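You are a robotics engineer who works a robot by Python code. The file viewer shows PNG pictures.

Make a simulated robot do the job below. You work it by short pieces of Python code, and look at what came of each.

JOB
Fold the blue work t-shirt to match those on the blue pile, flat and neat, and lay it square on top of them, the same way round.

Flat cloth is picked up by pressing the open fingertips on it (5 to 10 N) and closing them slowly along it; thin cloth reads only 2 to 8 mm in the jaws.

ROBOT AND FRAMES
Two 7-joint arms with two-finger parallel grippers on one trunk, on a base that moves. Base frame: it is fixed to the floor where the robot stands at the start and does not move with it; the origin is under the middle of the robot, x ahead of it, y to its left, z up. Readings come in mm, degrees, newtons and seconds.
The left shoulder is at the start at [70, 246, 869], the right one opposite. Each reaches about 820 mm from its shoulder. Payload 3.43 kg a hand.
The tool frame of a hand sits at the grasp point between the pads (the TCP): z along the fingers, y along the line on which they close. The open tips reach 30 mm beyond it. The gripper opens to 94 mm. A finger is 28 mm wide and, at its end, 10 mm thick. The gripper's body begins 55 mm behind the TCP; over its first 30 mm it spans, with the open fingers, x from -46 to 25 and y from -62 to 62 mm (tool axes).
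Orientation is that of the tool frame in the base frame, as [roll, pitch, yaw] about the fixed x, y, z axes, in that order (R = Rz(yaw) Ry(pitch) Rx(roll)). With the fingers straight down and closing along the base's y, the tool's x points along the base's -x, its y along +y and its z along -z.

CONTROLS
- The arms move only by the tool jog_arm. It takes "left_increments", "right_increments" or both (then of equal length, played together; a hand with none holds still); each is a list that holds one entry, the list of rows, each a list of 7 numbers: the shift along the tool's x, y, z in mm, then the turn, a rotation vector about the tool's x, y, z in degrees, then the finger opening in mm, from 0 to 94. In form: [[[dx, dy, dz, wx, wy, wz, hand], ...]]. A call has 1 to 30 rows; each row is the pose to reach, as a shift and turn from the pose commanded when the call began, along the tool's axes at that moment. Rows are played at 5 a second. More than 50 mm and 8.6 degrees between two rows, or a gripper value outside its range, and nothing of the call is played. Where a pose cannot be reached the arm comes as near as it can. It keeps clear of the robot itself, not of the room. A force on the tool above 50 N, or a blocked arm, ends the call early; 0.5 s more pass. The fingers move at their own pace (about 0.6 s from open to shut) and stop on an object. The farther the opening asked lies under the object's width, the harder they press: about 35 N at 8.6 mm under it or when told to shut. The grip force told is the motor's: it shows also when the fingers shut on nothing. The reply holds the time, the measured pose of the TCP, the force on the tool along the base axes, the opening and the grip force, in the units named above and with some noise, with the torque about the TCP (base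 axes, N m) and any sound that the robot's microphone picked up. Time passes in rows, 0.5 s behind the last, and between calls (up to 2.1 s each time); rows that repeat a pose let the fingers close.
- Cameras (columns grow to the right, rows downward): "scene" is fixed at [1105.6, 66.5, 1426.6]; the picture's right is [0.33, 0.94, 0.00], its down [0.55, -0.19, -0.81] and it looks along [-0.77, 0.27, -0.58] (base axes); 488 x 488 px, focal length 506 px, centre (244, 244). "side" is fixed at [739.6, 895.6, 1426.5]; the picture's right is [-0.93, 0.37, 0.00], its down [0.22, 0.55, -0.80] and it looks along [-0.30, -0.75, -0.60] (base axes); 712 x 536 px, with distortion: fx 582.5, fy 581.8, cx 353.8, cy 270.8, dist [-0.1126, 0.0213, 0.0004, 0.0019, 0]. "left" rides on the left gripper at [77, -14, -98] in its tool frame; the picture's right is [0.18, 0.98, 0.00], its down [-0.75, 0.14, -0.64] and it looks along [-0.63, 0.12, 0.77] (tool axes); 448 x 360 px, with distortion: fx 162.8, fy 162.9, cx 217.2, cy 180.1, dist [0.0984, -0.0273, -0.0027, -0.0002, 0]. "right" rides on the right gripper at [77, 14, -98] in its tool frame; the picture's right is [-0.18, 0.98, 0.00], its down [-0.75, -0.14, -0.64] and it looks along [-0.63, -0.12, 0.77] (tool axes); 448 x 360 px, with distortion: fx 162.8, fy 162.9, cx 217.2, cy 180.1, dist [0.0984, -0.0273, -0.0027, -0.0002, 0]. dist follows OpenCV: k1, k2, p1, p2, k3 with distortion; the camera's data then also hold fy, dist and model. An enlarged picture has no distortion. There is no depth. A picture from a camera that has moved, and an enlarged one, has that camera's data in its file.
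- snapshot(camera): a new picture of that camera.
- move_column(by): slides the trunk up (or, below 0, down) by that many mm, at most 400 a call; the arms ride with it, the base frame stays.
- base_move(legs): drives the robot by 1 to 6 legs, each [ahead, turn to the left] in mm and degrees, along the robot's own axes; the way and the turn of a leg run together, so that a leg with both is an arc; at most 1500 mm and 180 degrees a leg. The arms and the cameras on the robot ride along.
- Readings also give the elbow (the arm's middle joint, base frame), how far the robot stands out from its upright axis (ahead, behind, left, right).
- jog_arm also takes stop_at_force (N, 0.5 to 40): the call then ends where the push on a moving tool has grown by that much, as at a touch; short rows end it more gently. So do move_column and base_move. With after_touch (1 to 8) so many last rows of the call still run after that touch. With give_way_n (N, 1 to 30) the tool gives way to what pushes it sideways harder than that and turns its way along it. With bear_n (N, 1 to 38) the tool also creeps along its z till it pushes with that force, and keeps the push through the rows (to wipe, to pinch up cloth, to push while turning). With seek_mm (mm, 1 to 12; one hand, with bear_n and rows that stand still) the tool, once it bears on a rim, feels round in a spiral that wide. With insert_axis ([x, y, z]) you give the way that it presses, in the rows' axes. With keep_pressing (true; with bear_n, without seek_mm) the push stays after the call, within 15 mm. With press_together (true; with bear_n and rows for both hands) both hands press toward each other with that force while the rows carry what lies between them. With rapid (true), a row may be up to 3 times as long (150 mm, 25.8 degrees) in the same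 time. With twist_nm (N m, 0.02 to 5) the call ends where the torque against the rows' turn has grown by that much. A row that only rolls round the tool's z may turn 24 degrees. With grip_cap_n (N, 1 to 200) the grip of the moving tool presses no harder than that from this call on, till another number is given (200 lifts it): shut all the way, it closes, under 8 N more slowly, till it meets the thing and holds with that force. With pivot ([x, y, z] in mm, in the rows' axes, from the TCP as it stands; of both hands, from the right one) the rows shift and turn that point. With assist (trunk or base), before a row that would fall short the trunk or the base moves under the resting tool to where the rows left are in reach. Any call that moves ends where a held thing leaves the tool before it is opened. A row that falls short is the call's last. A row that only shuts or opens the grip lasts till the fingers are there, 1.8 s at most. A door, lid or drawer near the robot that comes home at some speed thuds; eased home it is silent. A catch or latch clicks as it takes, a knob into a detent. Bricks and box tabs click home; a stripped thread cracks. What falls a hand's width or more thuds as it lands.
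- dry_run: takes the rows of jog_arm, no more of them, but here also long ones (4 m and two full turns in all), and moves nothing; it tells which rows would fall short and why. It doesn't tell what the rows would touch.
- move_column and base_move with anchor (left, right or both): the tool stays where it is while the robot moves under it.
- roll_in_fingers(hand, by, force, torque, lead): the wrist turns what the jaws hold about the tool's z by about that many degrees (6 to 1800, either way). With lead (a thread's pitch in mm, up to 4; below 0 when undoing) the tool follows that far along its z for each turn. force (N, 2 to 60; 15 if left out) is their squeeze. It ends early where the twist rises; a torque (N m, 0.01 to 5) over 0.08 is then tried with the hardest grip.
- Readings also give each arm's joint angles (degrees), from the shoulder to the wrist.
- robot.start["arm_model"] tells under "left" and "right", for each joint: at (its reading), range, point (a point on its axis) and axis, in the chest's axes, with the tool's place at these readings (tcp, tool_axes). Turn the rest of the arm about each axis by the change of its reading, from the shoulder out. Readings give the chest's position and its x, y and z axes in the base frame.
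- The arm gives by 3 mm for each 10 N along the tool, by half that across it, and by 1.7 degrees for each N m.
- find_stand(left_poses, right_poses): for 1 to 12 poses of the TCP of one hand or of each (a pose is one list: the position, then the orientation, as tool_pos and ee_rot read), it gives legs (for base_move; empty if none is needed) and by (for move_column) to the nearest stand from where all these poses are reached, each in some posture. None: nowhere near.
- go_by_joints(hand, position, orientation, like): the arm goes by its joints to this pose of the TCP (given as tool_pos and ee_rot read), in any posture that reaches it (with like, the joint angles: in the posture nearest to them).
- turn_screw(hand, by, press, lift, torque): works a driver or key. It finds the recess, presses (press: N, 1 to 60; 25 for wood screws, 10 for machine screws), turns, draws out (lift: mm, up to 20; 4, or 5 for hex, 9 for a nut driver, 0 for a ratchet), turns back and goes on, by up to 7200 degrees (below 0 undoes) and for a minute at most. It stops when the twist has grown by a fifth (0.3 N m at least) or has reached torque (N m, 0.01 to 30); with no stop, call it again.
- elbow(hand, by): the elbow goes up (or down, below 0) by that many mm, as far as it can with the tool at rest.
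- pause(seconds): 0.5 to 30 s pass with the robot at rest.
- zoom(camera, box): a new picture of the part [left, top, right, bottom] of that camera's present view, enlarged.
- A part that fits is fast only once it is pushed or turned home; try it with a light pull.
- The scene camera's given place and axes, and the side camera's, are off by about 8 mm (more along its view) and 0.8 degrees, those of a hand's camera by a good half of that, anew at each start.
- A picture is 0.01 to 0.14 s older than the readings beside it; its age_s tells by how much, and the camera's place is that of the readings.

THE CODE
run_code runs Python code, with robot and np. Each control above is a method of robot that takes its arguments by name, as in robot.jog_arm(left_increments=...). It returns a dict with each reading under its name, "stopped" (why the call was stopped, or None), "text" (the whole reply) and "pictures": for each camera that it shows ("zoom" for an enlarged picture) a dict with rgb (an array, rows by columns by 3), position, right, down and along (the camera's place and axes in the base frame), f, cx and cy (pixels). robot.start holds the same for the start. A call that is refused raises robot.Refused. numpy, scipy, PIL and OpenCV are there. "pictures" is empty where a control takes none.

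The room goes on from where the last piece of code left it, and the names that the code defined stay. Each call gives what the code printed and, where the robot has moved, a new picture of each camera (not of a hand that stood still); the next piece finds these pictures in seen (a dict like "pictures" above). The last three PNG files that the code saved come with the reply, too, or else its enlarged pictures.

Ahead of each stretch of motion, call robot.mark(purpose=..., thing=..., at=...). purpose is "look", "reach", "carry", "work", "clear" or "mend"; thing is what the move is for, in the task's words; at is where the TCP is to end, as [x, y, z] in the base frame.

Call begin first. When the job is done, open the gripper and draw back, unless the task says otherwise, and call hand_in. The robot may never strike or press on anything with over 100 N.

Request:
begin()

```text
The code runs in /workdir/runs/start0.
time_s: 0.0
left_tool_pos: [372.1, 453.7, 1134.3]
left_ee_rot: [179.9, 0.1, -179.9]
left_ft_force: [0.0, 0.0, 0.0]
left_moment: [0.0, 0.0, 0.0]
left_finger_gap: 94.0
left_gripper_force: 0.0
left_joint angles: [169.7, 3.0, -39.9, 53.4, 73.8, -158.3, 31.4]
left_elbow: [144.0, 281.0, 1148.0]
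right_tool_pos: [358.1, 21.5, 1114.5]
right_ee_rot: [-179.9, 0.2, -179.9]
right_ft_force: [0.0, 0.0, 0.0]
right_moment: [0.0, 0.0, 0.0]
right_finger_gap: 94.0
right_gripper_force: 0.0
right_joint angles: [161.9, -3.2, 60.0, 52.2, 49.1, -153.5, 117.1]
right_elbow: [173.0, -204.0, 1138.0]
trunk travel left (down, up): [-449.0, 391.0]
robot x, y, heading: [-1.4, -3.1, 0.0]
stands out: [430.0, 270.0, 520.0, 310.0]
chest position: [0.1, 0.1, 868.7]
chest axes: [[1.0, 0.0, -0.0001], [0.0, 1.0, -0.0002], [0.0001, 0.0002, 1.0]]
at 0 s; pictures: scene, right, left, side
```

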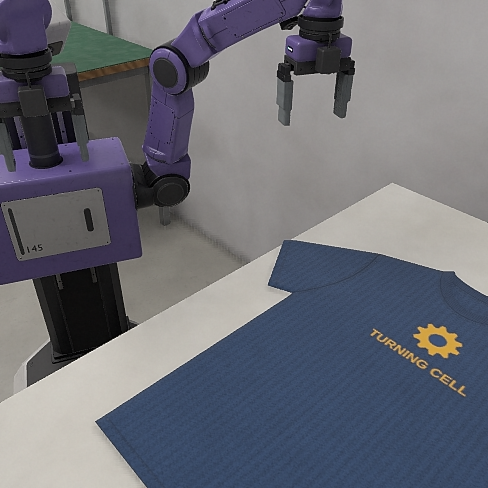

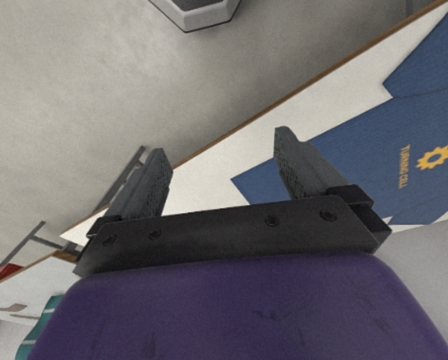

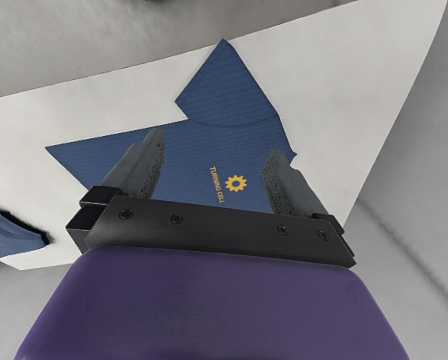

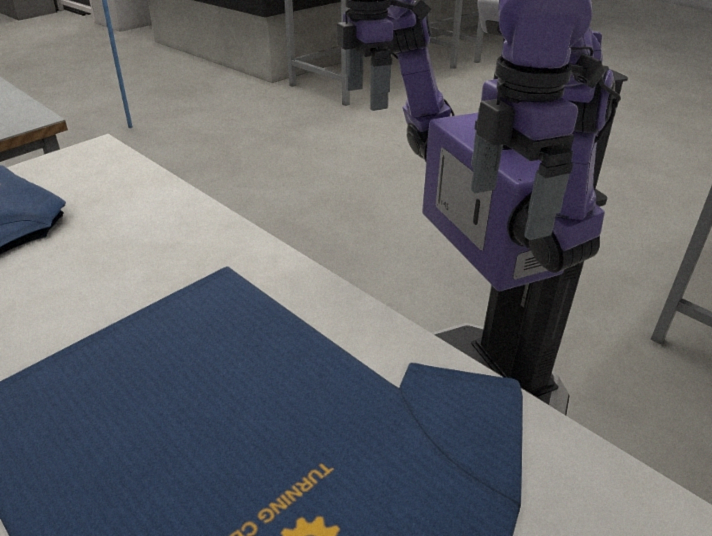

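```python
import pickle, cv2
from PIL import Image
s=robot.start
print(s.keys())
for k,v in s['pictures'].items():
    print(k,{a:(b if a!='rgb' else b.shape) for a,b in v.items()})
print(s['arm_model'])
print([m for m in dir(robot) if not m.startswith('_')])
for k in ['left','right','side']:
    im=Image.fromarray(s['pictures'][k]['rgb']); im=im.resize((im.width*3,im.height*3) if k!='side' else (im.width*2,im.height*2),Image.LANCZOS); im.save(f'{k}0.png')
```

```text
dict_keys(['stopped', 'text', 'time_s', 'left_tool_pos', 'left_ee_rot', 'left_ft_force', 'left_moment', 'left_finger_gap', 'left_gripper_force', 'left_joint angles', 'left_elbow', 'right_tool_pos', 'right_ee_rot', 'right_ft_force', 'right_moment', 'right_finger_gap', 'right_gripper_force', 'right_joint angles', 'right_elbow', 'trunk travel left (down, up)', 'robot x, y, heading', 'stands out', 'chest position', 'chest axes', 'pictures', 'arm_model'])
scene {'position': array([1105.6,   66.5, 1426.6]), 'right': array([0.331 , 0.9436, 0.    ]), 'down': array([ 0.5521, -0.1936, -0.811 ]), 'along': array([-0.7653,  0.2684, -0.585 ]), 'f': 506.4, 'cx': 244.0, 'cy': 244.0, 'age_s': 0.097, 'rgb': (488, 488, 3)}
right {'position': array([ 280.9,   35.6, 1211.7]), 'right': array([1.828e-01, 9.832e-01, 8.000e-04]), 'down': array([ 0.752 , -0.1404,  0.644 ]), 'along': array([ 0.6333, -0.1171, -0.765 ]), 'f': 162.8, 'cx': 217.2, 'cy': 180.1, 'fy': 162.9, 'dist': array([ 0.0984, -0.0273, -0.0027, -0.0002,  0.    ]), 'model': 'radial', 'age_s': 0.03, 'rgb': (360, 448, 3)}
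left {'position': array([ 295.2,  437.9, 1233.3]), 'right': array([-0.1866,  0.9824,  0.0034]), 'down': array([0.7526, 0.1408, 0.6432]), 'along': array([ 0.6315,  0.1226, -0.7657]), 'f': 162.8, 'cx': 217.2, 'cy': 180.1, 'fy': 162.9, 'dist': array([ 0.0984, -0.0273, -0.0027, -0.0002,  0.    ]), 'model': 'radial', 'age_s': 0.035, 'rgb': (360, 448, 3)}
side {'position': array([ 739.6,  895.6, 1426.5]), 'right': array([-0.9296,  0.3687,  0.    ]), 'down': array([ 0.2195,  0.5535, -0.8034]), 'along': array([-0.2962, -0.7468, -0.5955]), 'f': 582.5, 'cx': 353.8, 'cy': 270.8, 'fy': 581.8, 'dist': array([-0.1126,  0.0213,  0.0004,  0.0019,  0.    ]), 'model': 'radial', 'age_s': 0.054, 'rgb': (536, 712, 3)}
{'left': {'at': [169.66, 3.03, -39.93, 53.39, 73.8, -158.27, 31.45], 'range': [[-66.0, 170.0], [-23.0, 147.0], [-147.0, 147.0], [2.0, 144.0], [-164.0, 164.0], [-164.0, 164.0], [-172.0, 172.0]], 'point': [[69.9, 176.9, 0.1], [69.9, 246.1, 0.1], [85.5, 250.7, 85.4], [144.0, 280.4, 279.5], [210.8, 328.8, 353.9], [371.7, 452.9, 456.0], [371.8, 453.1, 401.0]], 'axis': [[0.0, -1.0, -0.0002], [-0.9838, 0.0, 0.1794], [-0.1792, -0.0527, -0.9824], [-0.6387, 0.7658, 0.0754], [-0.7076, -0.546, -0.4486], [-0.451, -0.7407, 0.4979], [-0.0015, -0.0022, 1.0]], 'slides': [False, False, False, False, False, False, False], 'tcp': [372.0, 453.4, 266.0], 'tool_axes': [[-1.0, -0.002, -0.0015], [-0.002, 1.0, 0.0022], [0.0015, 0.0022, -1.0]]}, 'right': {'at': [161.9, -3.24, 60.03, 52.21, 49.13, -153.54, 117.08], 'range': [[-66.0, 170.0], [-23.0, 147.0], [-147.0, 147.0], [2.0, 144.0], [-164.0, 164.0], [-164.0, 164.0], [-172.0, 172.0]], 'point': [[69.9, -177.2, 0.0], [69.9, -246.4, 0.0], [96.9, -241.5, 82.5], [173.3, -204.4, 268.8], [231.5, -142.0, 339.9], [357.3, 21.3, 436.0], [357.5, 21.3, 381.0]], 'axis':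 [[0.0, -1.0, -0.0002], [0.9505, 0.0, -0.3106], [0.3101, 0.0564, 0.949], [-0.8322, 0.4987, 0.2423], [0.5532, 0.7181, 0.4223], [0.7723, 0.3944, -0.498], [0.0032, -0.0009, -1.0]], 'slides': [False, False, False, False, False, False, False], 'tcp': [357.9, 21.2, 246.0], 'tool_axes': [[-1.0, -0.0009, -0.0032], [-0.0009, 1.0, -0.0009], [0.0032, -0.0009, -1.0]]}}
['Refused', 'start']
at 0 s; pictures: left0.png, right0.png, side0.png
```

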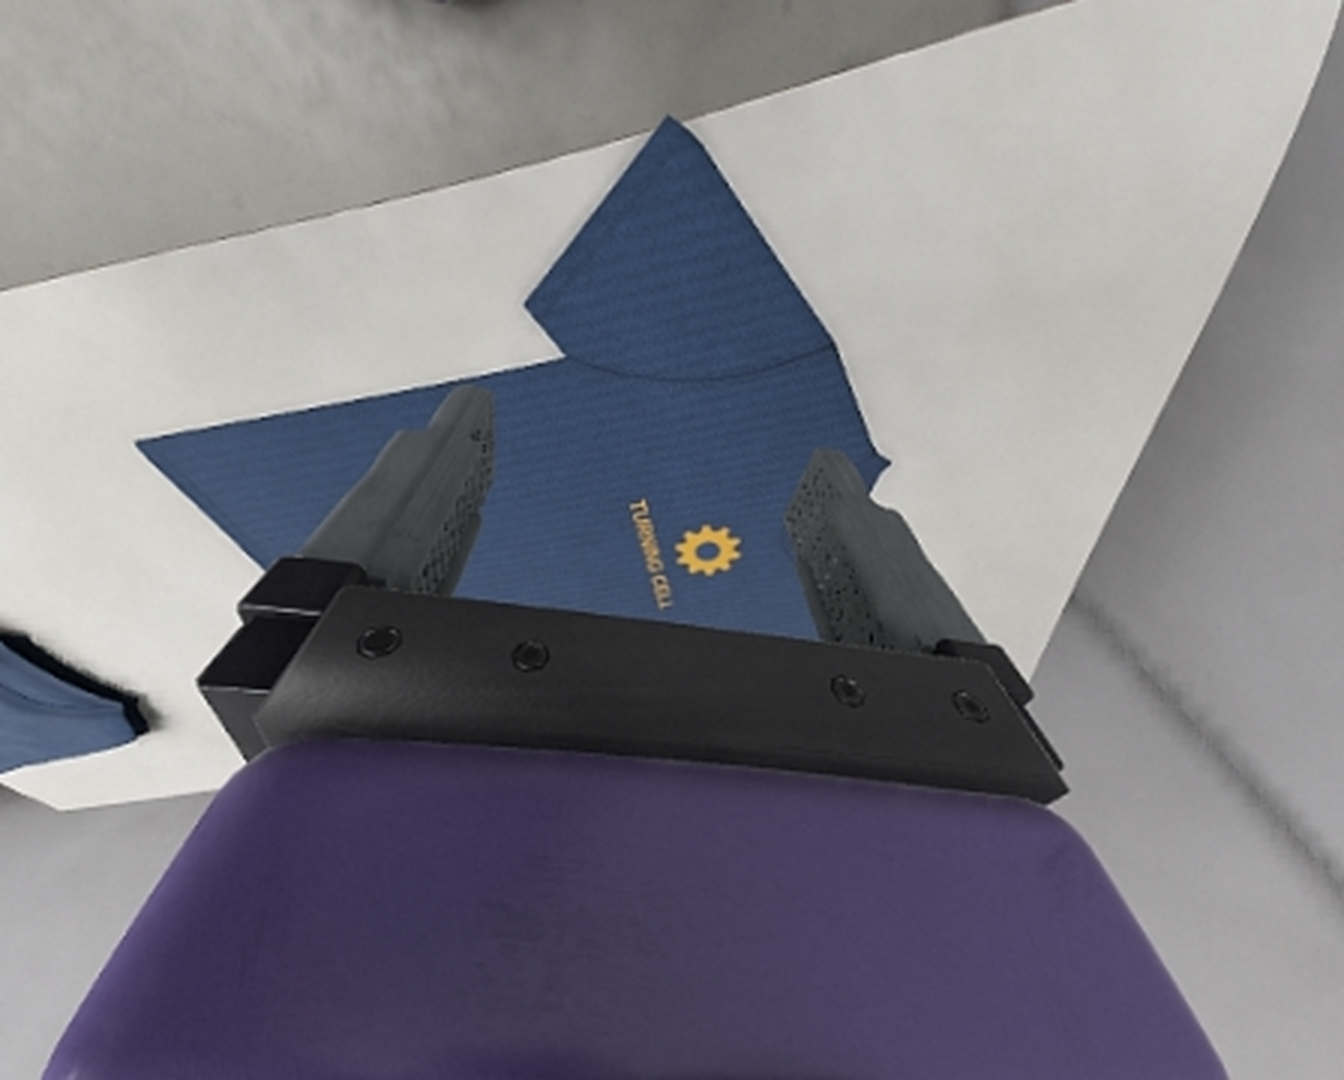

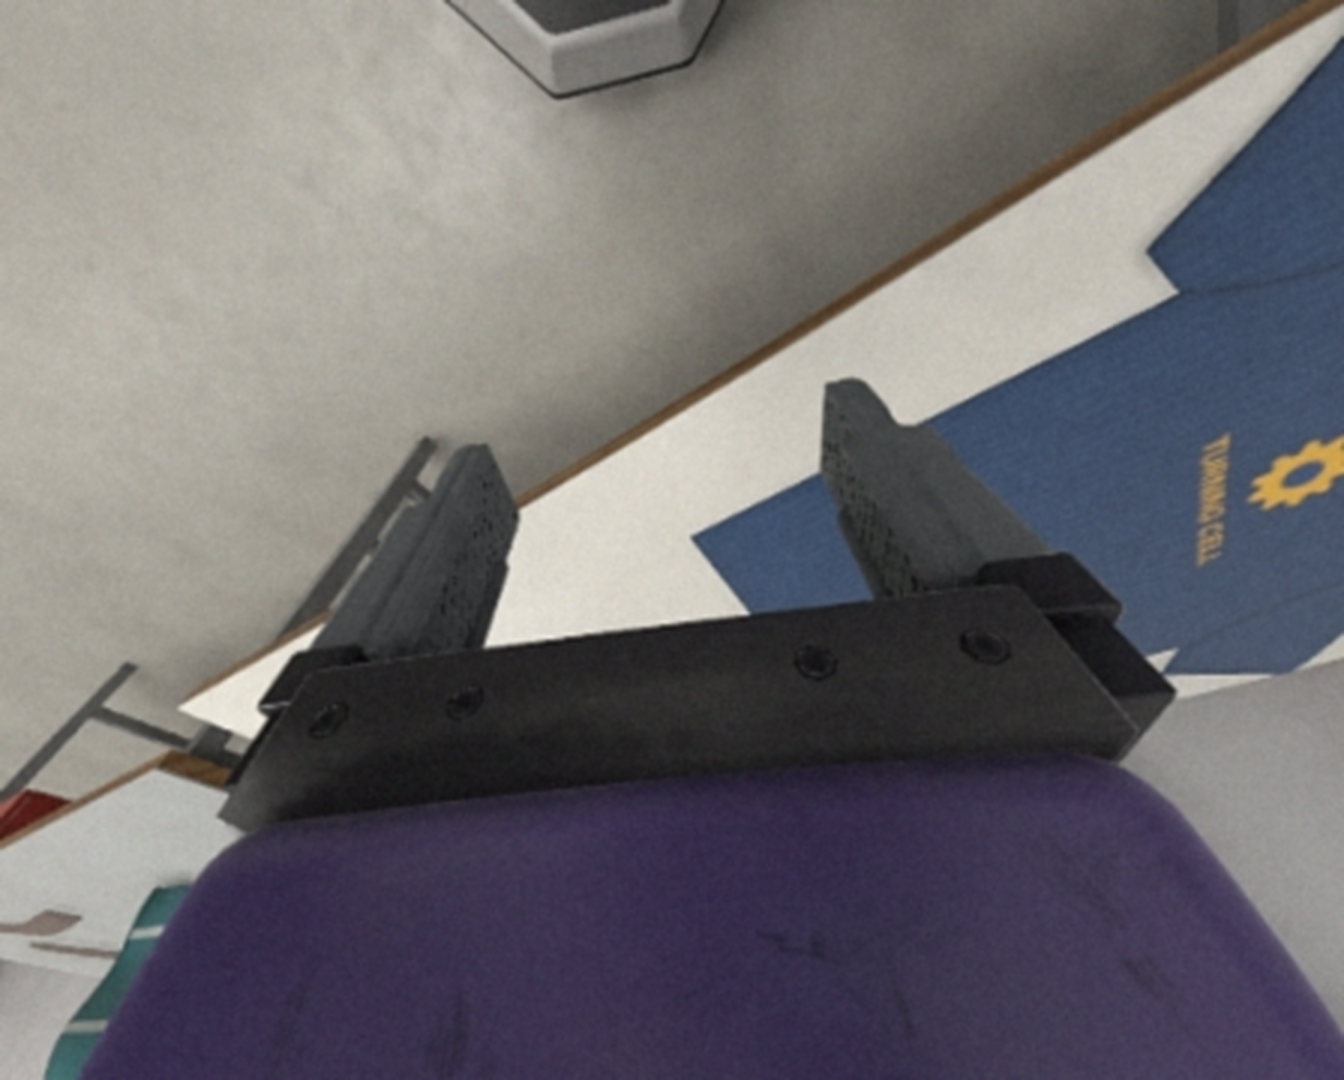

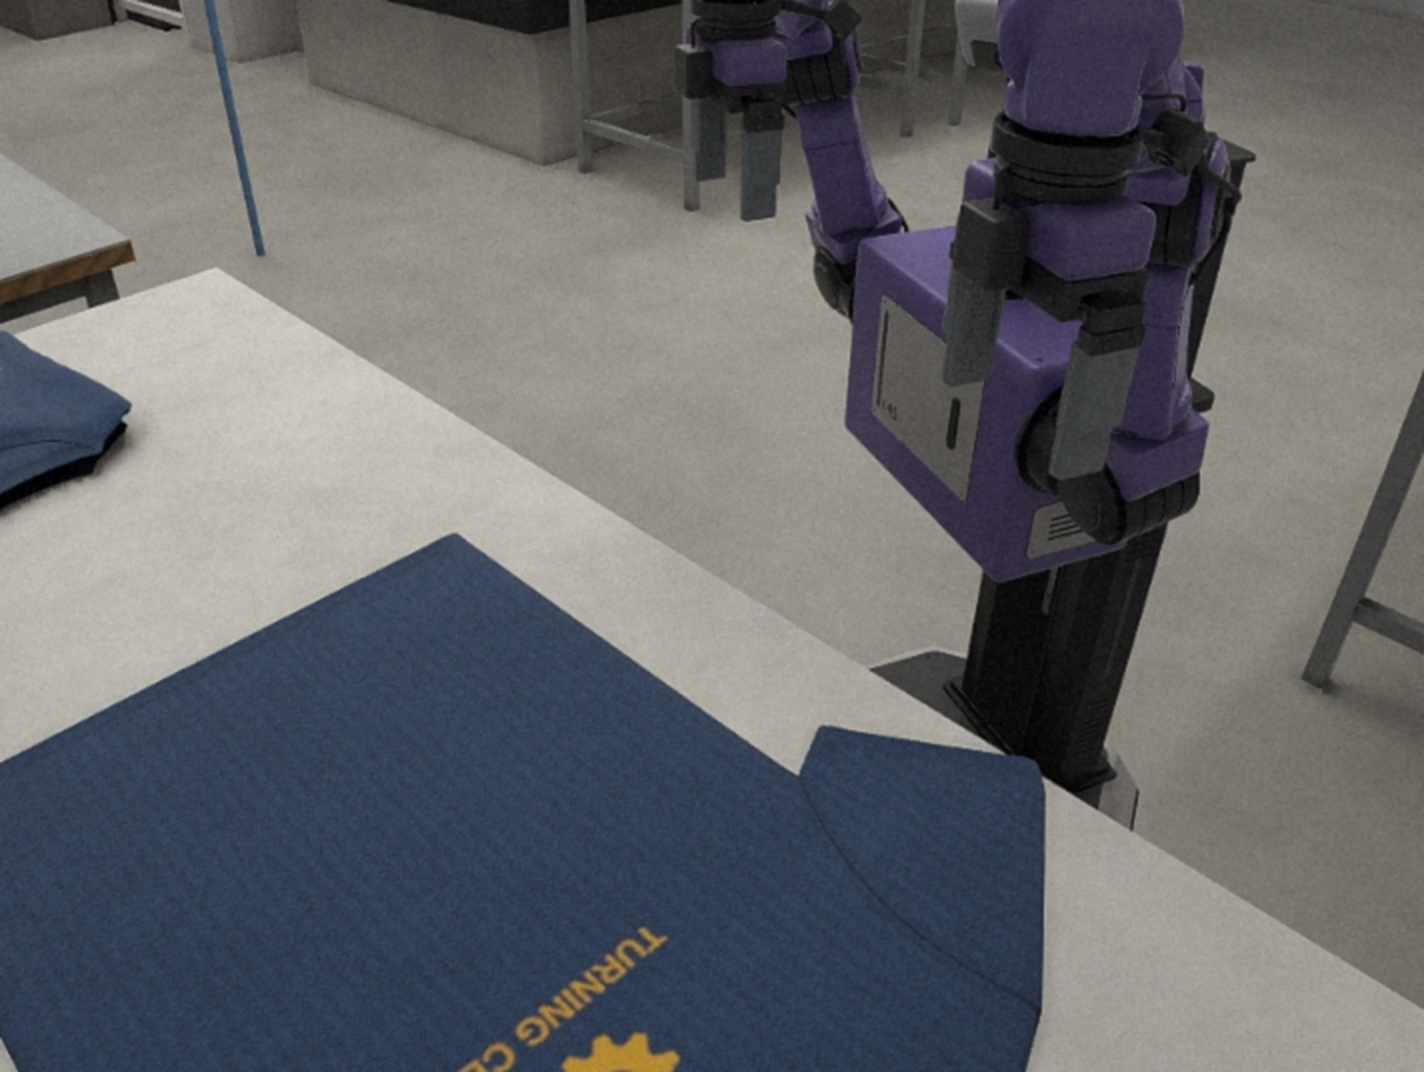

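```python
from scipy.spatial.transform import Rotation as Rot
def ray(p,uv):
    uv=np.atleast_2d(np.array(uv,float))
    K=np.array([[p['f'],0,p['cx']],[0,p.get('fy',p['f']),p['cy']],[0,0,1]])
    d=p.get('dist',None)
    if d is None: n=(uv-[p['cx'],p['cy']])/[p['f'],p.get('fy',p['f'])]
    else: n=cv2.undistortPointsIter(uv.reshape(-1,1,2),K,np.array(d),None,None,(3,100,1e-9)).reshape(-1,2)
    r=n[:,:1]*p['right']+n[:,1:]*p['down']+p['along']
    return r/np.linalg.norm(r,axis=1,keepdims=True)
def onz(p,uv,z):
    r=ray(p,uv); t=(z-p['position'][2])/r[:,2]
    return p['position']+r*t[:,None]
def proj(p,X):
    X=np.atleast_2d(X)-p['position']
    zz=X@p['along']; x=X@p['right']/zz; y=X@p['down']/zz
    d=p.get('dist',None); bad=zz<=0
    if d is not None:
        r2=x*x+y*y; k=1+d[0]*r2+d[1]*r2*r2
        bad=bad|(r2>3.2)
        x,y=x*k+2*d[2]*x*y+d[3]*(r2+2*x*x), y*k+d[2]*(r2+2*y*y)+2*d[3]*x*y
    o=np.stack([x*p['f']+p['cx'],y*p.get('fy',p['f'])+p['cy']],1); o[bad]=-1000
    return o
def tri(obs):
    A=np.zeros((3,3));b=np.zeros(3)
    for p,uv in obs:
        r=ray(p,uv)[0]; M=np.eye(3)-np.outer(r,r); A+=M; b+=M@p['position']
    X=np.linalg.solve(A,b)
    return X,[np.round(proj(p,X)[0]-uv,1) for p,uv in obs]
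P0=s['pictures']
np.set_printoptions(suppress=True,precision=1,linewidth=160)
pts={'hem_near':[('scene',(95.5,421.5)),('side',(227,266.5)),('left',(45,146.7)),('right',(230.5,179))],
'armpit_near':[('scene',(292,292.5)),('side',(400,388)),('left',(188.5,118.5)),('right',(393,97.3))],
'cuff_low':[('scene',(267.5,285)),('side',(411,363)),('left',(174.5,101)),('right',(382,83))],
'gear':[('scene',(437.5,340.5)),('left',(235.5,183)),('right',(434,158))],
'shoulder':[('scene',(381,254.5)),('side',(520.5,505)),('left',(278,114))]}
for k,v in pts.items(): print(k,tri([(P0[c],uv) for c,uv in v]))
```

```text
hem_near (array([629.2,  12.5, 799.2]), [array([1.2, 3.5]), array([ 5.7, -0.6]), array([1. , 1.8]), array([-1.,  1.])])
armpit_near (array([462.8, 392.6, 797.8]), [array([2.8, 0.7]), array([ 3.9, -1.7]), array([-0.8,  0.2]), array([-2.7,  1.1])])
cuff_low (array([427.7, 356.4, 799.2]), [array([2.3, 0.2]), array([ 3.7, -0.7]), array([-1.1,  0.2]), array([-2.9,  1.7])])
gear (array([652.9, 571.4, 801. ]), [array([ 1.5, -1.1]), array([-0.4, -0.1]), array([-1. , -0.3])])
shoulder (array([410.2, 616.1, 794.6]), [array([2.2, 0.2]), array([ 2.4, -1.2]), array([-1.7, -0.3])])
at 0 s; pictures: none, as the robot has not moved
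```

```python
ZT=797.
def top(p,x0,x1,y0,y1,z=None,sc=1.0,grid=100,T=None):
    # picture: up = +x, left = +y ; T maps local (x,y) to base
    z=ZT if z is None else z
    H=int((x1-x0)*sc);W=int((y1-y0)*sc)
    xs=x1-(np.arange(H)+.5)/sc; ys=y1-(np.arange(W)+.5)/sc
    X,Y=np.meshgrid(xs,ys,indexing='ij')
    Q=np.stack([X.ravel(),Y.ravel(),np.full(X.size,z)],1)
    if T is not None: Q=T(Q)
    uv=proj(p,Q).astype(np.float32)
    im=cv2.remap(np.ascontiguousarray(p['rgb']),uv[:,0].reshape(H,W),uv[:,1].reshape(H,W),cv2.INTER_CUBIC)
    if grid:
        ov=im.copy()
        for x in np.arange(np.ceil(x0/grid)*grid,x1,grid):
            r=int((x1-x)*sc); cv2.line(ov,(0,r),(W,r),(255,255,0),1)
        for y in np.arange(np.ceil(y0/grid)*grid,y1,grid):
            c=int((y1-y)*sc); cv2.line(ov,(c,0),(c,H),(255,255,0),1)
        im=cv2.addWeighted(ov,.3,im,.7,0)
        for x in np.arange(np.ceil(x0/grid)*grid,x1,grid):
            r=int((x1-x)*sc); cv2.putText(im,str(int(x)),(2,r-2),0,.4,(255,60,60),1)
        for y in np.arange(np.ceil(y0/grid)*grid,y1,grid):
            c=int((y1-y)*sc); cv2.putText(im,str(int(y)),(c+2,12),0,.4,(255,60,60),1)
    return im
def save(im,n): Image.fromarray(im).save(n)
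ims=[top(P0[k],100,1600,-900,1200,sc=.45) for k in ['scene','side','left','right']]
save(np.vstack([np.hstack(ims[:2]),np.hstack(ims[2:])]),'top.png')
z1=robot.zoom(camera='side',box=[0,140,120,260])['pictures']['zoom']
z2=robot.zoom(camera='left',box=[0,190,90,280])['pictures']['zoom']
save(z1['rgb'],'z1.png');save(z2['rgb'],'z2.png')
```

```text
at 0 s; pictures: top.png, z1.png, z2.png
```

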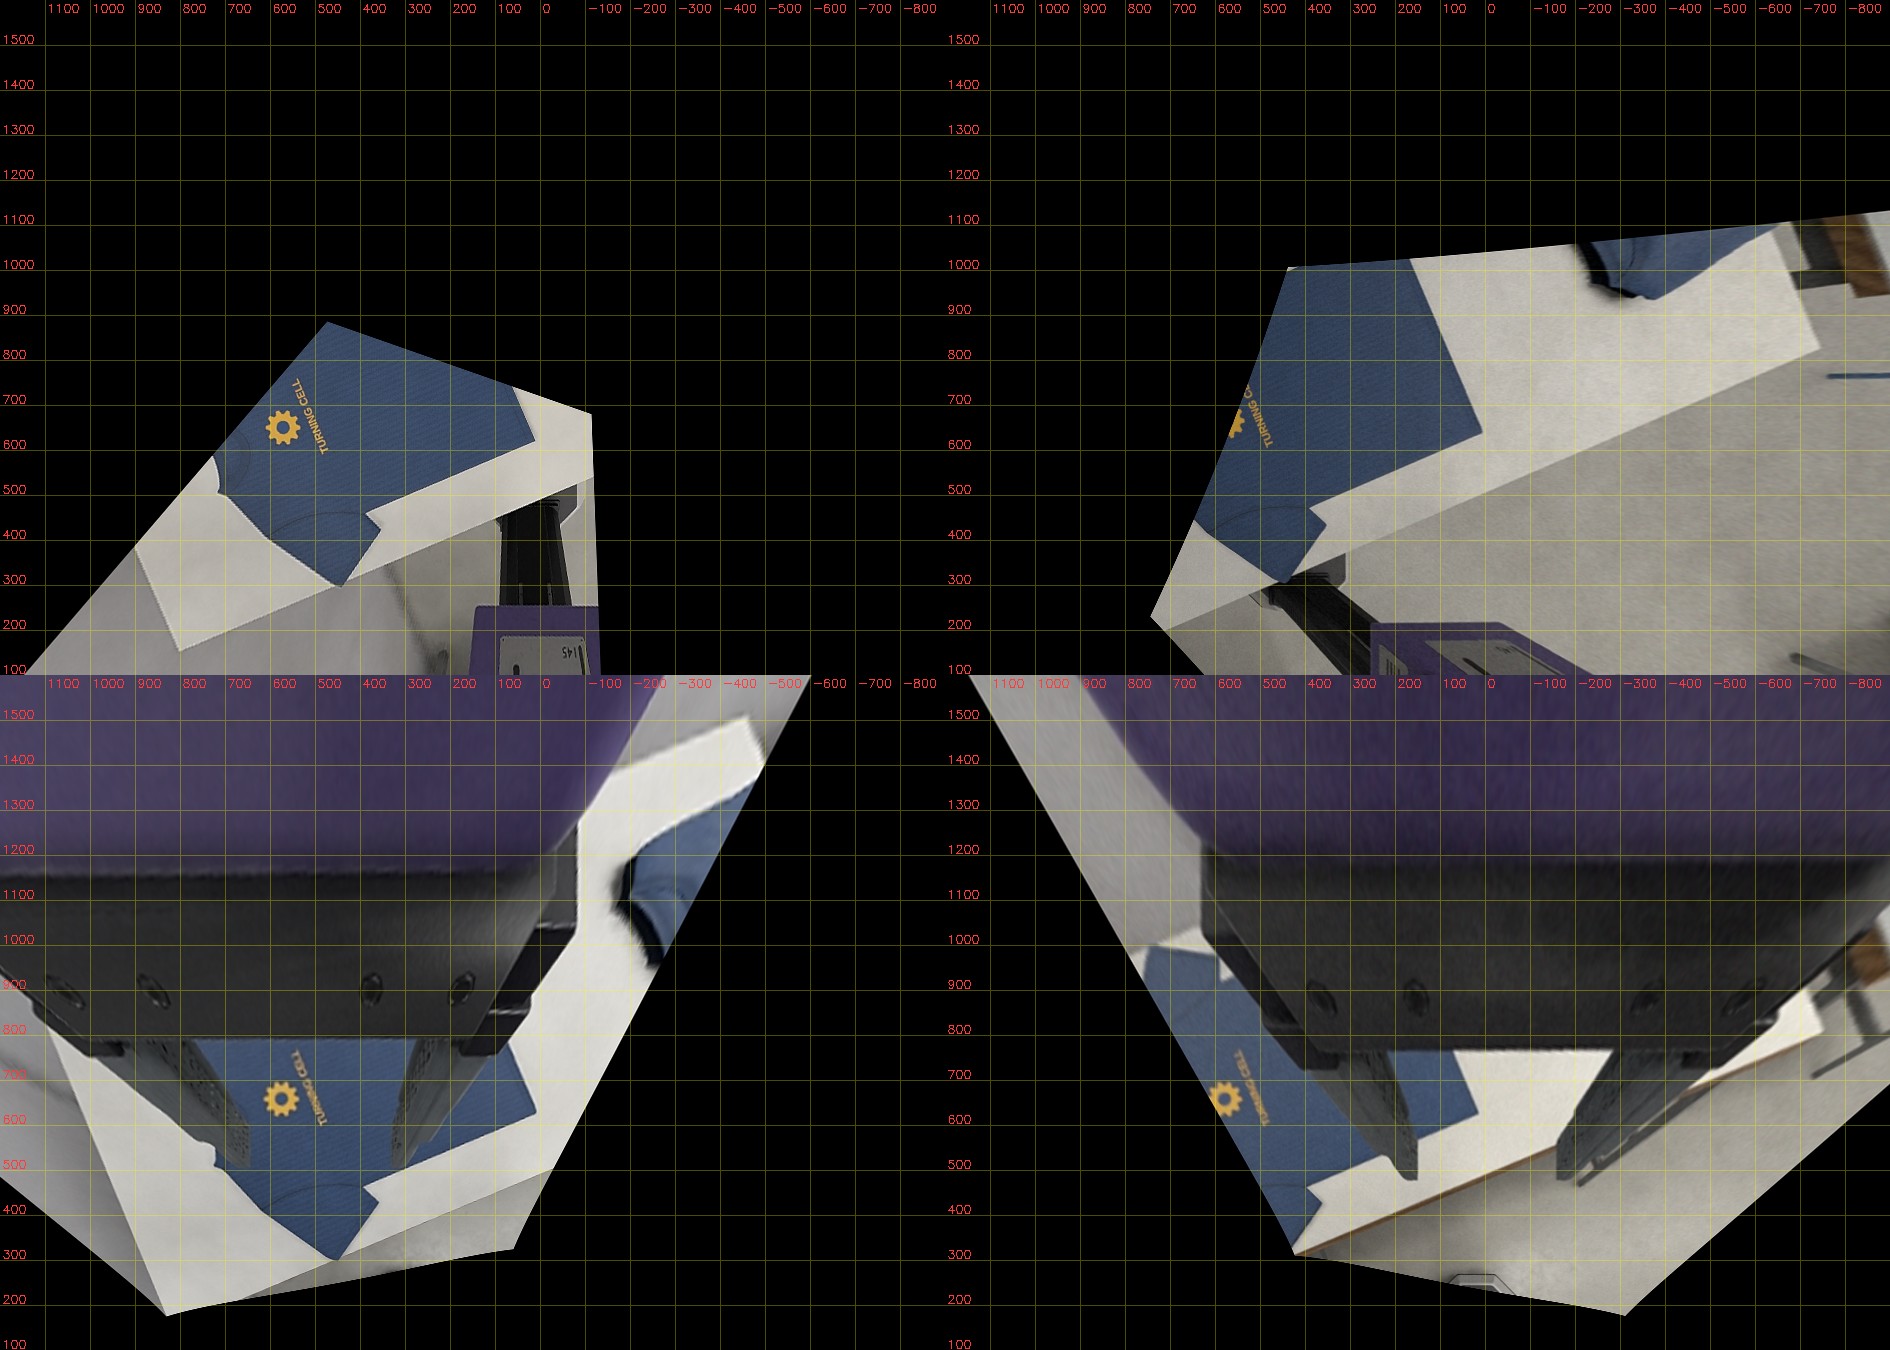

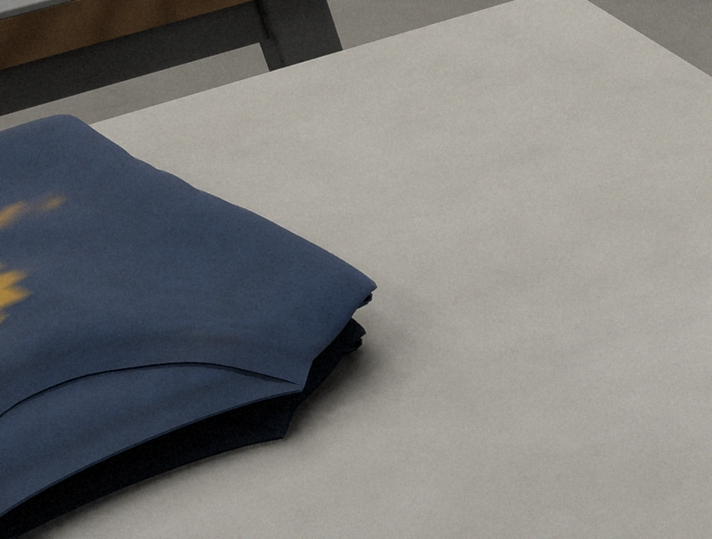

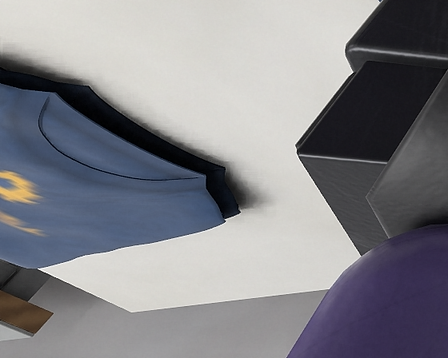

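```python
z3=robot.zoom(camera='scene',box=[368,240,488,360])['pictures']['zoom']
z4=robot.zoom(camera='left',box=[160,30,330,220])['pictures']['zoom']
z5=robot.zoom(camera='right',box=[340,120,448,240])['pictures']['zoom']
for i,z in enumerate([z3,z4,z5]):
    im=Image.fromarray(z['rgb']); im.resize((im.width*2,im.height*2),Image.LANCZOS).save(f'z{i}.png')
print({a:(b if a!='rgb' else b.shape) for a,b in z3.items()})
```

```text
{'position': array([1105.6,   66.5, 1426.6]), 'right': array([0.3, 0.9, 0. ]), 'down': array([ 0.6, -0.2, -0.8]), 'along': array([-0.8,  0.3, -0.6]), 'f': 2059.2, 'cx': -504.3, 'cy': 16.3, 'age_s': 0.097, 'rgb': (488, 488, 3)}
at 0 s; pictures: z0.png, z1.png, z2.png
```

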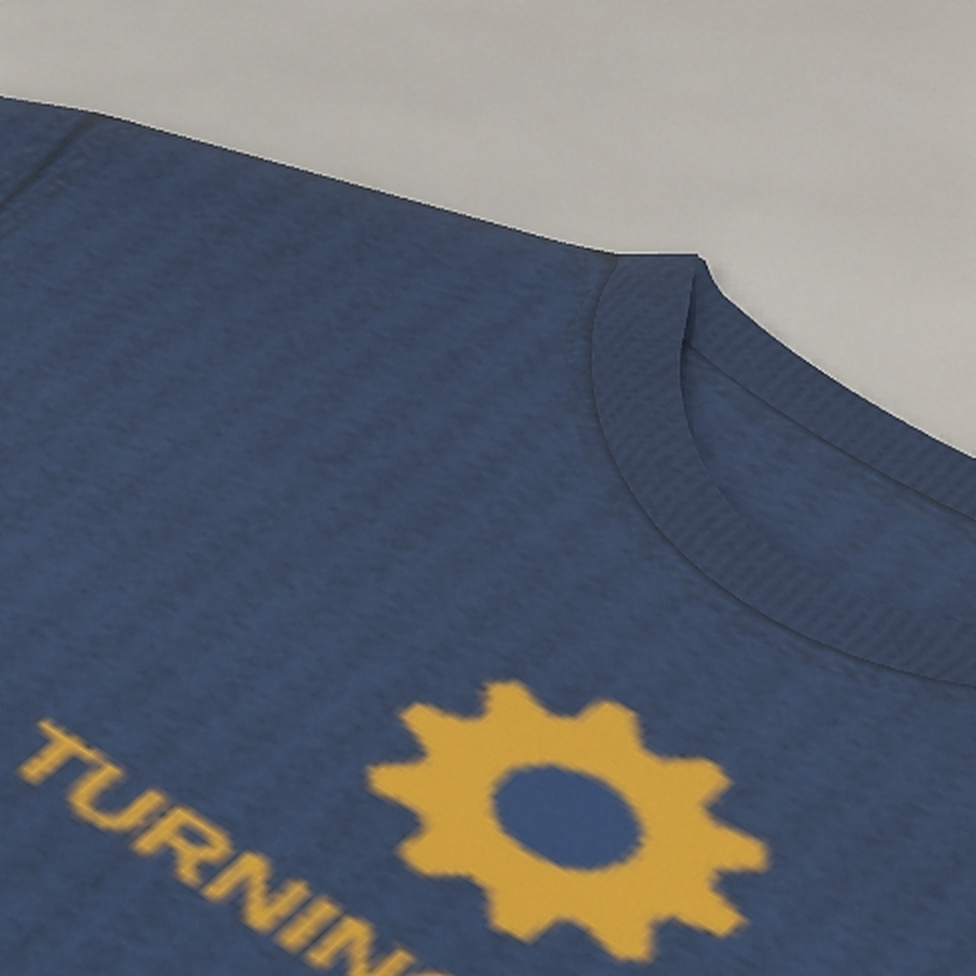

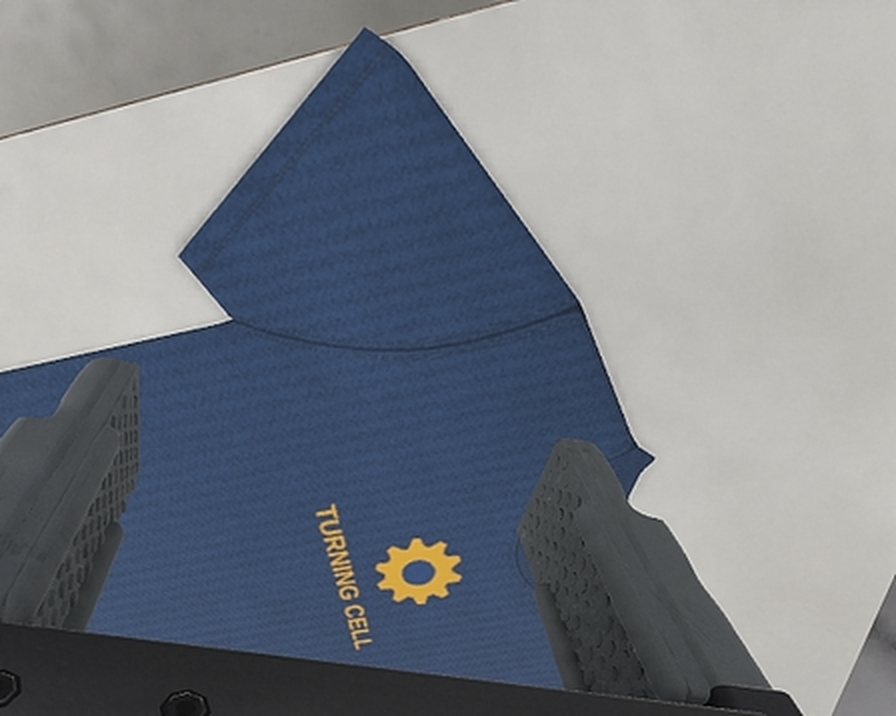

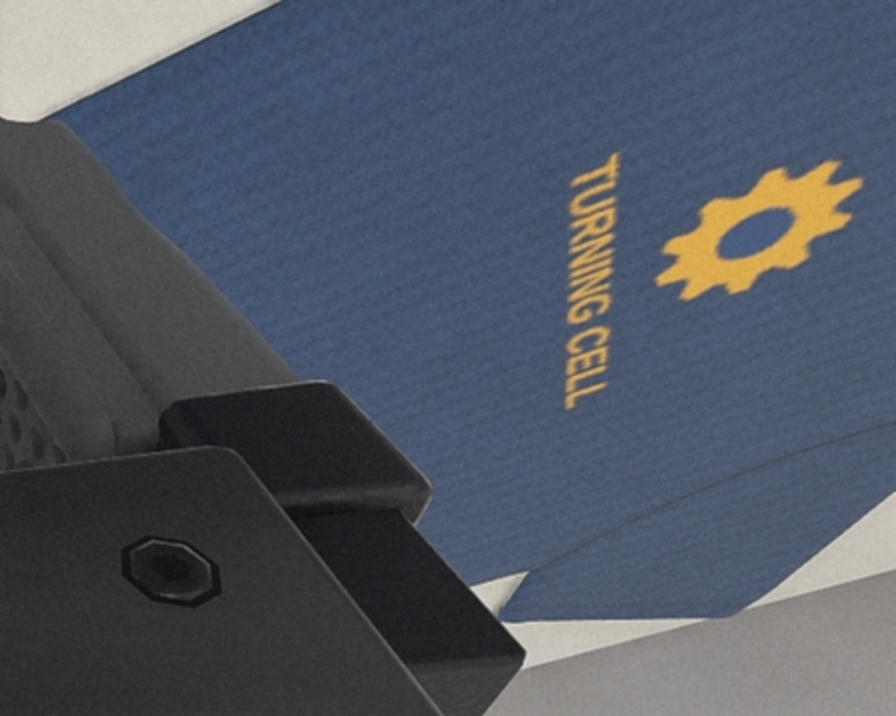

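```python
za=robot.zoom(camera='right',box=[0,110,190,300])['pictures']['zoom']
zb=robot.zoom(camera='right',box=[120,0,448,200])['pictures']['zoom']
zc=robot.zoom(camera='scene',box=[0,130,290,420])['pictures']['zoom']
for i,z in enumerate([za,zb,zc]):
    im=Image.fromarray(z['rgb']); im.resize((im.width*2,im.height*2),Image.LANCZOS).save(f'z{i}.png')
```

```text
at 0 s; pictures: z0.png, z1.png, z2.png
```

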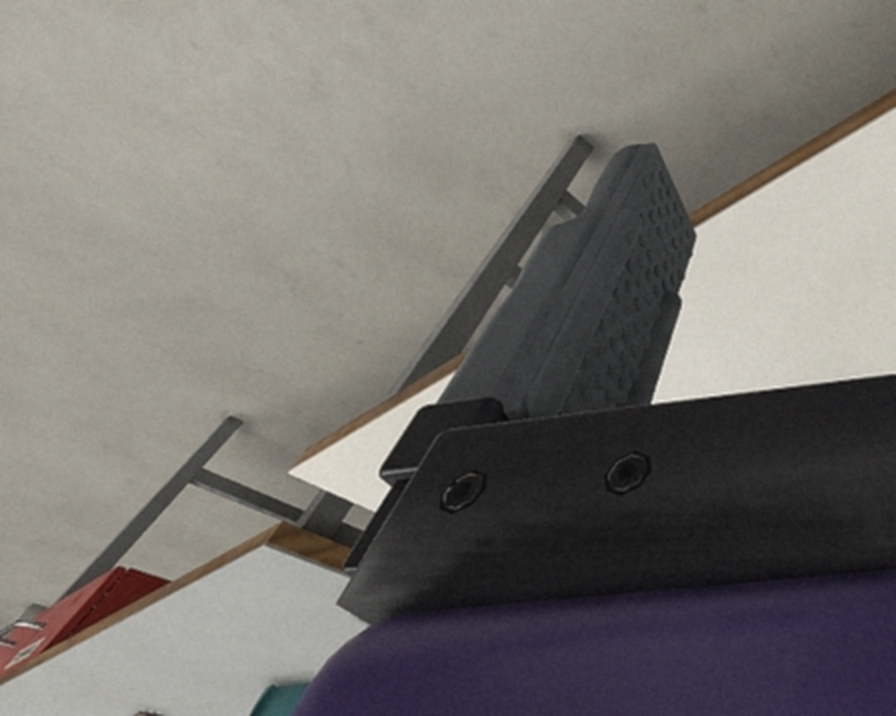

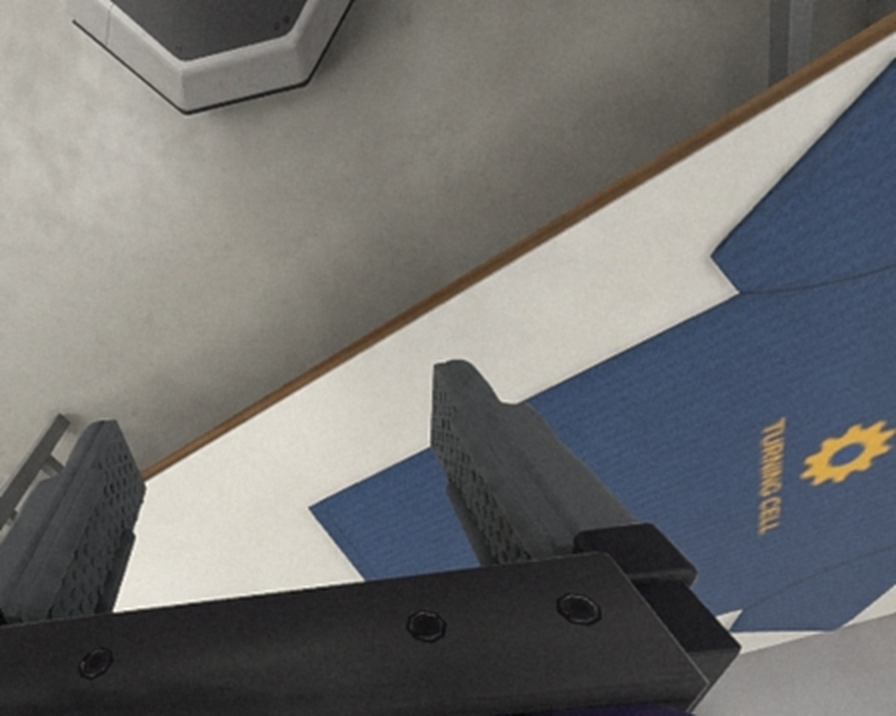

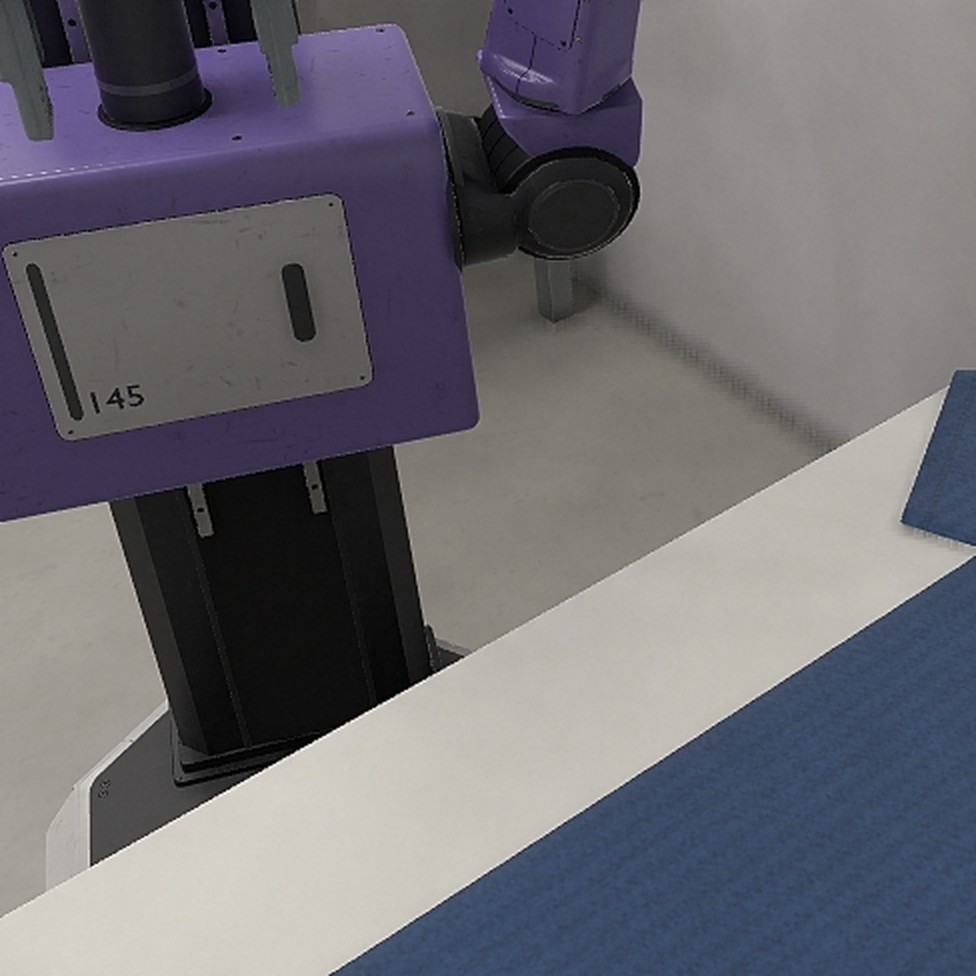

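```python
TH=np.radians(23.6)
def Rz(a): return np.array([[np.cos(a),-np.sin(a),0],[np.sin(a),np.cos(a),0],[0,0,1]])
RT=Rz(TH)
def B(q): return np.array(q,float)@RT.T   # table -> base
def Tb(x): return np.array(x,float)@RT    # base -> table
print('wall',Tb(onz(zc,[(590/2,283/2),(835/2,443/2)],0)))
print('leg R',Tb(onz(za,[(585/2,137/2),(237/2,420/2)],0)))
print('far wall',Tb(onz(P0['left'],[(360,202),(445,290)],0)))
print('chest top front L',tri([(zc,(440/2,142/2)),(P0['side'],(523,188))]))
print('chest bot front L',tri([(zc,(478/2,428/2)),(P0['side'],(501,290))]))
for z in (0,100,150,200,250): print('base',z,onz(zb,[(187/2,112/2),(308/2,85/2),(75/2,22/2)],z)[:,:2].ravel())
# pile
zs=z1; zl=z2
print('neck near',[Tb(tri([(zs,(302,385)),(zl,(55,93))])[0])],tri([(zs,(302,385)),(zl,(55,93))])[1])
for z in (797,830,850,870):
    print(z,'side: sh near, neck near, fold corner',Tb(onz(zs,[(377,288),(302,385),(70,115)],z))[:,:2].ravel(),' left: neck near, neck far, sh far, far corner',Tb(onz(zl,[(55,93),(205,177),(225,221),(35,267)],z))[:,:2].ravel())
```

```text
wall [[-850.1  884.     0. ]
 [-294.1  884.7    0. ]]
leg R [[  481.8  -942.8     0. ]
 [  530.  -2628.7     0. ]]
far wall [[2095.2 1458.8    0. ]
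 [5222.5 3774.7    0. ]]
chest top front L (array([122.8, 156.3, 928.1]), [array([-1.4, -3.4]), array([-1. ,  2.4])])
chest bot front L (array([126.2, 154.4, 700.2]), [array([0. , 0.1]), array([ 0.1, -0.1])])
base 0 [ 243.7 -125.3  248.2  114.    88.5 -286.7]
base 100 [ 246.8 -112.1  250.9  107.5  104.3 -260.1]
base 150 [ 248.3 -105.4  252.3  104.3  112.3 -246.8]
base 200 [ 249.9  -98.8  253.6  101.   120.2 -233.5]
base 250 [ 251.4  -92.1  255.    97.8  128.2 -220.2]
neck near [array([ 775.5, -620.1,  808.7])] [array([0.4, 1.2]), array([-0.6,  0.3])]
797 side: sh near, neck near, fold corner [  705.6  -710.4   770.3  -643.    745.9 -1034.7]  left: neck near, neck far, sh far, far corner [  784.3  -643.8   939.1  -626.   1022.8  -682.9  1062.6 -1020.3]
830 side: sh near, neck near, fold corner [ 722.9 -645.7  784.3 -581.8  761.1 -953. ]  left: neck near, neck far, sh far, far corner [ 758.7 -573.7  901.8 -557.2  979.1 -609.8 1015.9 -921.7]
850 side: sh near, neck near, fold corner [ 733.4 -606.4  792.7 -544.7  770.3 -903.4]  left: neck near, neck far, sh far, far corner [ 743.2 -531.2  879.2 -515.5  952.7 -565.5  987.6 -862. ]
870 side: sh near, neck near, fold corner [ 743.9 -567.2  801.2 -507.6  779.6 -853.9]  left: neck near, neck far, sh far, far corner [ 727.7 -488.7  856.6 -473.9  926.2 -521.3  959.4 -802.2]
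at 0 s; pictures: none, as the robot has not moved
```

```python
robot.mark(purpose='reach',thing='blue work t-shirt',at=B([682,425,830]).tolist())
r=robot.move_column(by=280)
print(r['text'])
PA={k:robot.snapshot(camera=k)['pictures'][k] for k in ['left','right']}
r=robot.base_move(legs=[[0,23.6],[190,0]])
print(r['text'])
```

```text
time_s: 4.0
left_tool_pos: [372.7, 454.4, 1413.6]
left_ee_rot: [179.9, 0.1, -179.9]
left_ft_force: [-0.2, 0.2, -0.2]
left_moment: [-0.03, -0.07, 0.01]
left_finger_gap: 94.0
left_gripper_force: 0.1
left_joint angles: [169.7, 3.0, -40.0, 53.6, 73.3, -157.7, 30.9]
left_elbow: [144.0, 280.0, 1428.0]
right_tool_pos: [358.5, 21.9, 1394.2]
right_ee_rot: [-179.9, 0.2, 180.0]
right_ft_force: [0.6, 0.0, 0.2]
right_moment: [0.02, 0.08, -0.02]
right_finger_gap: 94.0
right_gripper_force: 0.0
right_joint angles: [161.8, -3.1, 60.2, 52.3, 48.8, -153.3, 117.0]
right_elbow: [174.0, -205.0, 1418.0]
trunk travel left (down, up): [-729.0, 111.0]
robot x, y, heading: [-1.4, -3.1, 0.0]
stands out: [430.0, 270.0, 520.0, 310.0]
chest position: [0.2, 0.4, 1148.9]
chest axes: [[1.0, 0.0, -0.0002], [0.0, 1.0, -0.0004], [0.0002, 0.0004, 1.0]]
time_s: 7.5
left_tool_pos: [335.9, 638.4, 1414.9]
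left_ee_rot: [179.9, 0.1, -156.7]
left_ft_force: [0.0, -0.1, 0.3]
left_moment: [0.0, 0.0, 0.0]
left_finger_gap: 94.0
left_gripper_force: 0.0
left_joint angles: [169.8, 3.1, -39.8, 53.5, 73.5, -158.1, 31.3]
left_elbow: [196.0, 390.0, 1428.0]
right_tool_pos: [493.7, 235.6, 1395.0]
right_ee_rot: [-179.9, 0.2, -156.7]
right_ft_force: [0.0, 0.3, 0.0]
right_moment: [-0.04, 0.01, -0.01]
right_finger_gap: 94.0
right_gripper_force: 0.0
right_joint angles: [161.9, -3.2, 60.1, 52.3, 48.9, -153.4, 117.0]
right_elbow: [415.0, -44.0, 1418.0]
trunk travel left (down, up): [-729.0, 111.0]
robot x, y, heading: [175.3, 74.2, 23.3]
stands out: [430.0, 270.0, 520.0, 310.0]
chest position: [173.3, 75.0, 1148.9]
chest axes: [[0.919, 0.3942, 0.0012], [-0.3942, 0.919, -0.0001], [-0.0011, -0.0004, 1.0]]
at 8 s; pictures: scene, right, left, side
```

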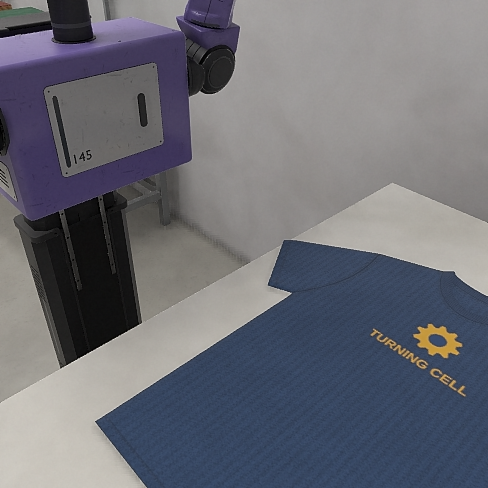

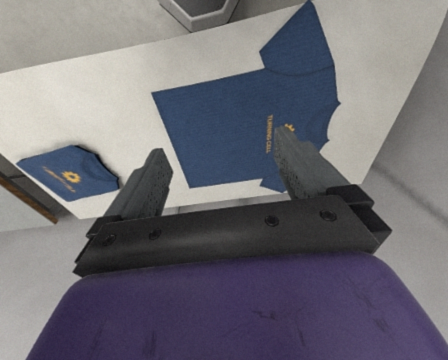

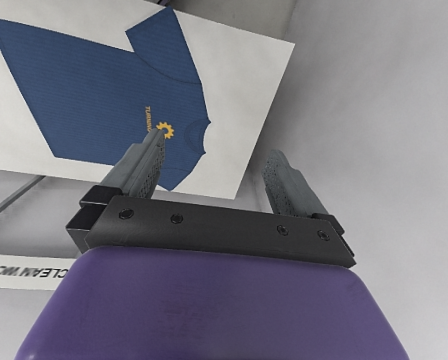

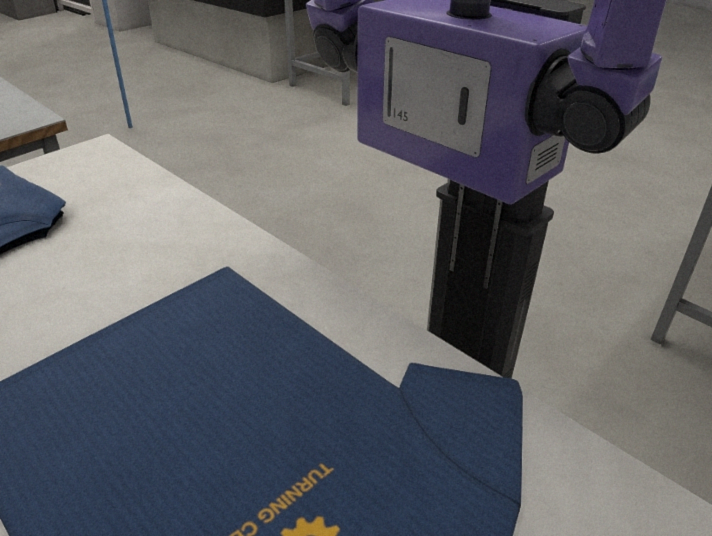

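```python
PB=dict(seen)
zp=robot.zoom(camera='right',box=[8,125,132,225])['pictures']['zoom']
im=Image.fromarray(zp['rgb']); im.resize((im.width*3,im.height*3),Image.LANCZOS).save('zp.png')
save(top(zp,650,1100,-1080,-560,z=820,sc=2,grid=50,T=B),'ptop.png')
a=top(PB['left'],400,1300,-400,750,sc=.8,T=B); b=top(PB['right'],400,1300,-400,750,sc=.8,T=B)
save(np.hstack([a,b]),'stop.png')
```

```text
at 8 s; pictures: zp.png, ptop.png, stop.png
```

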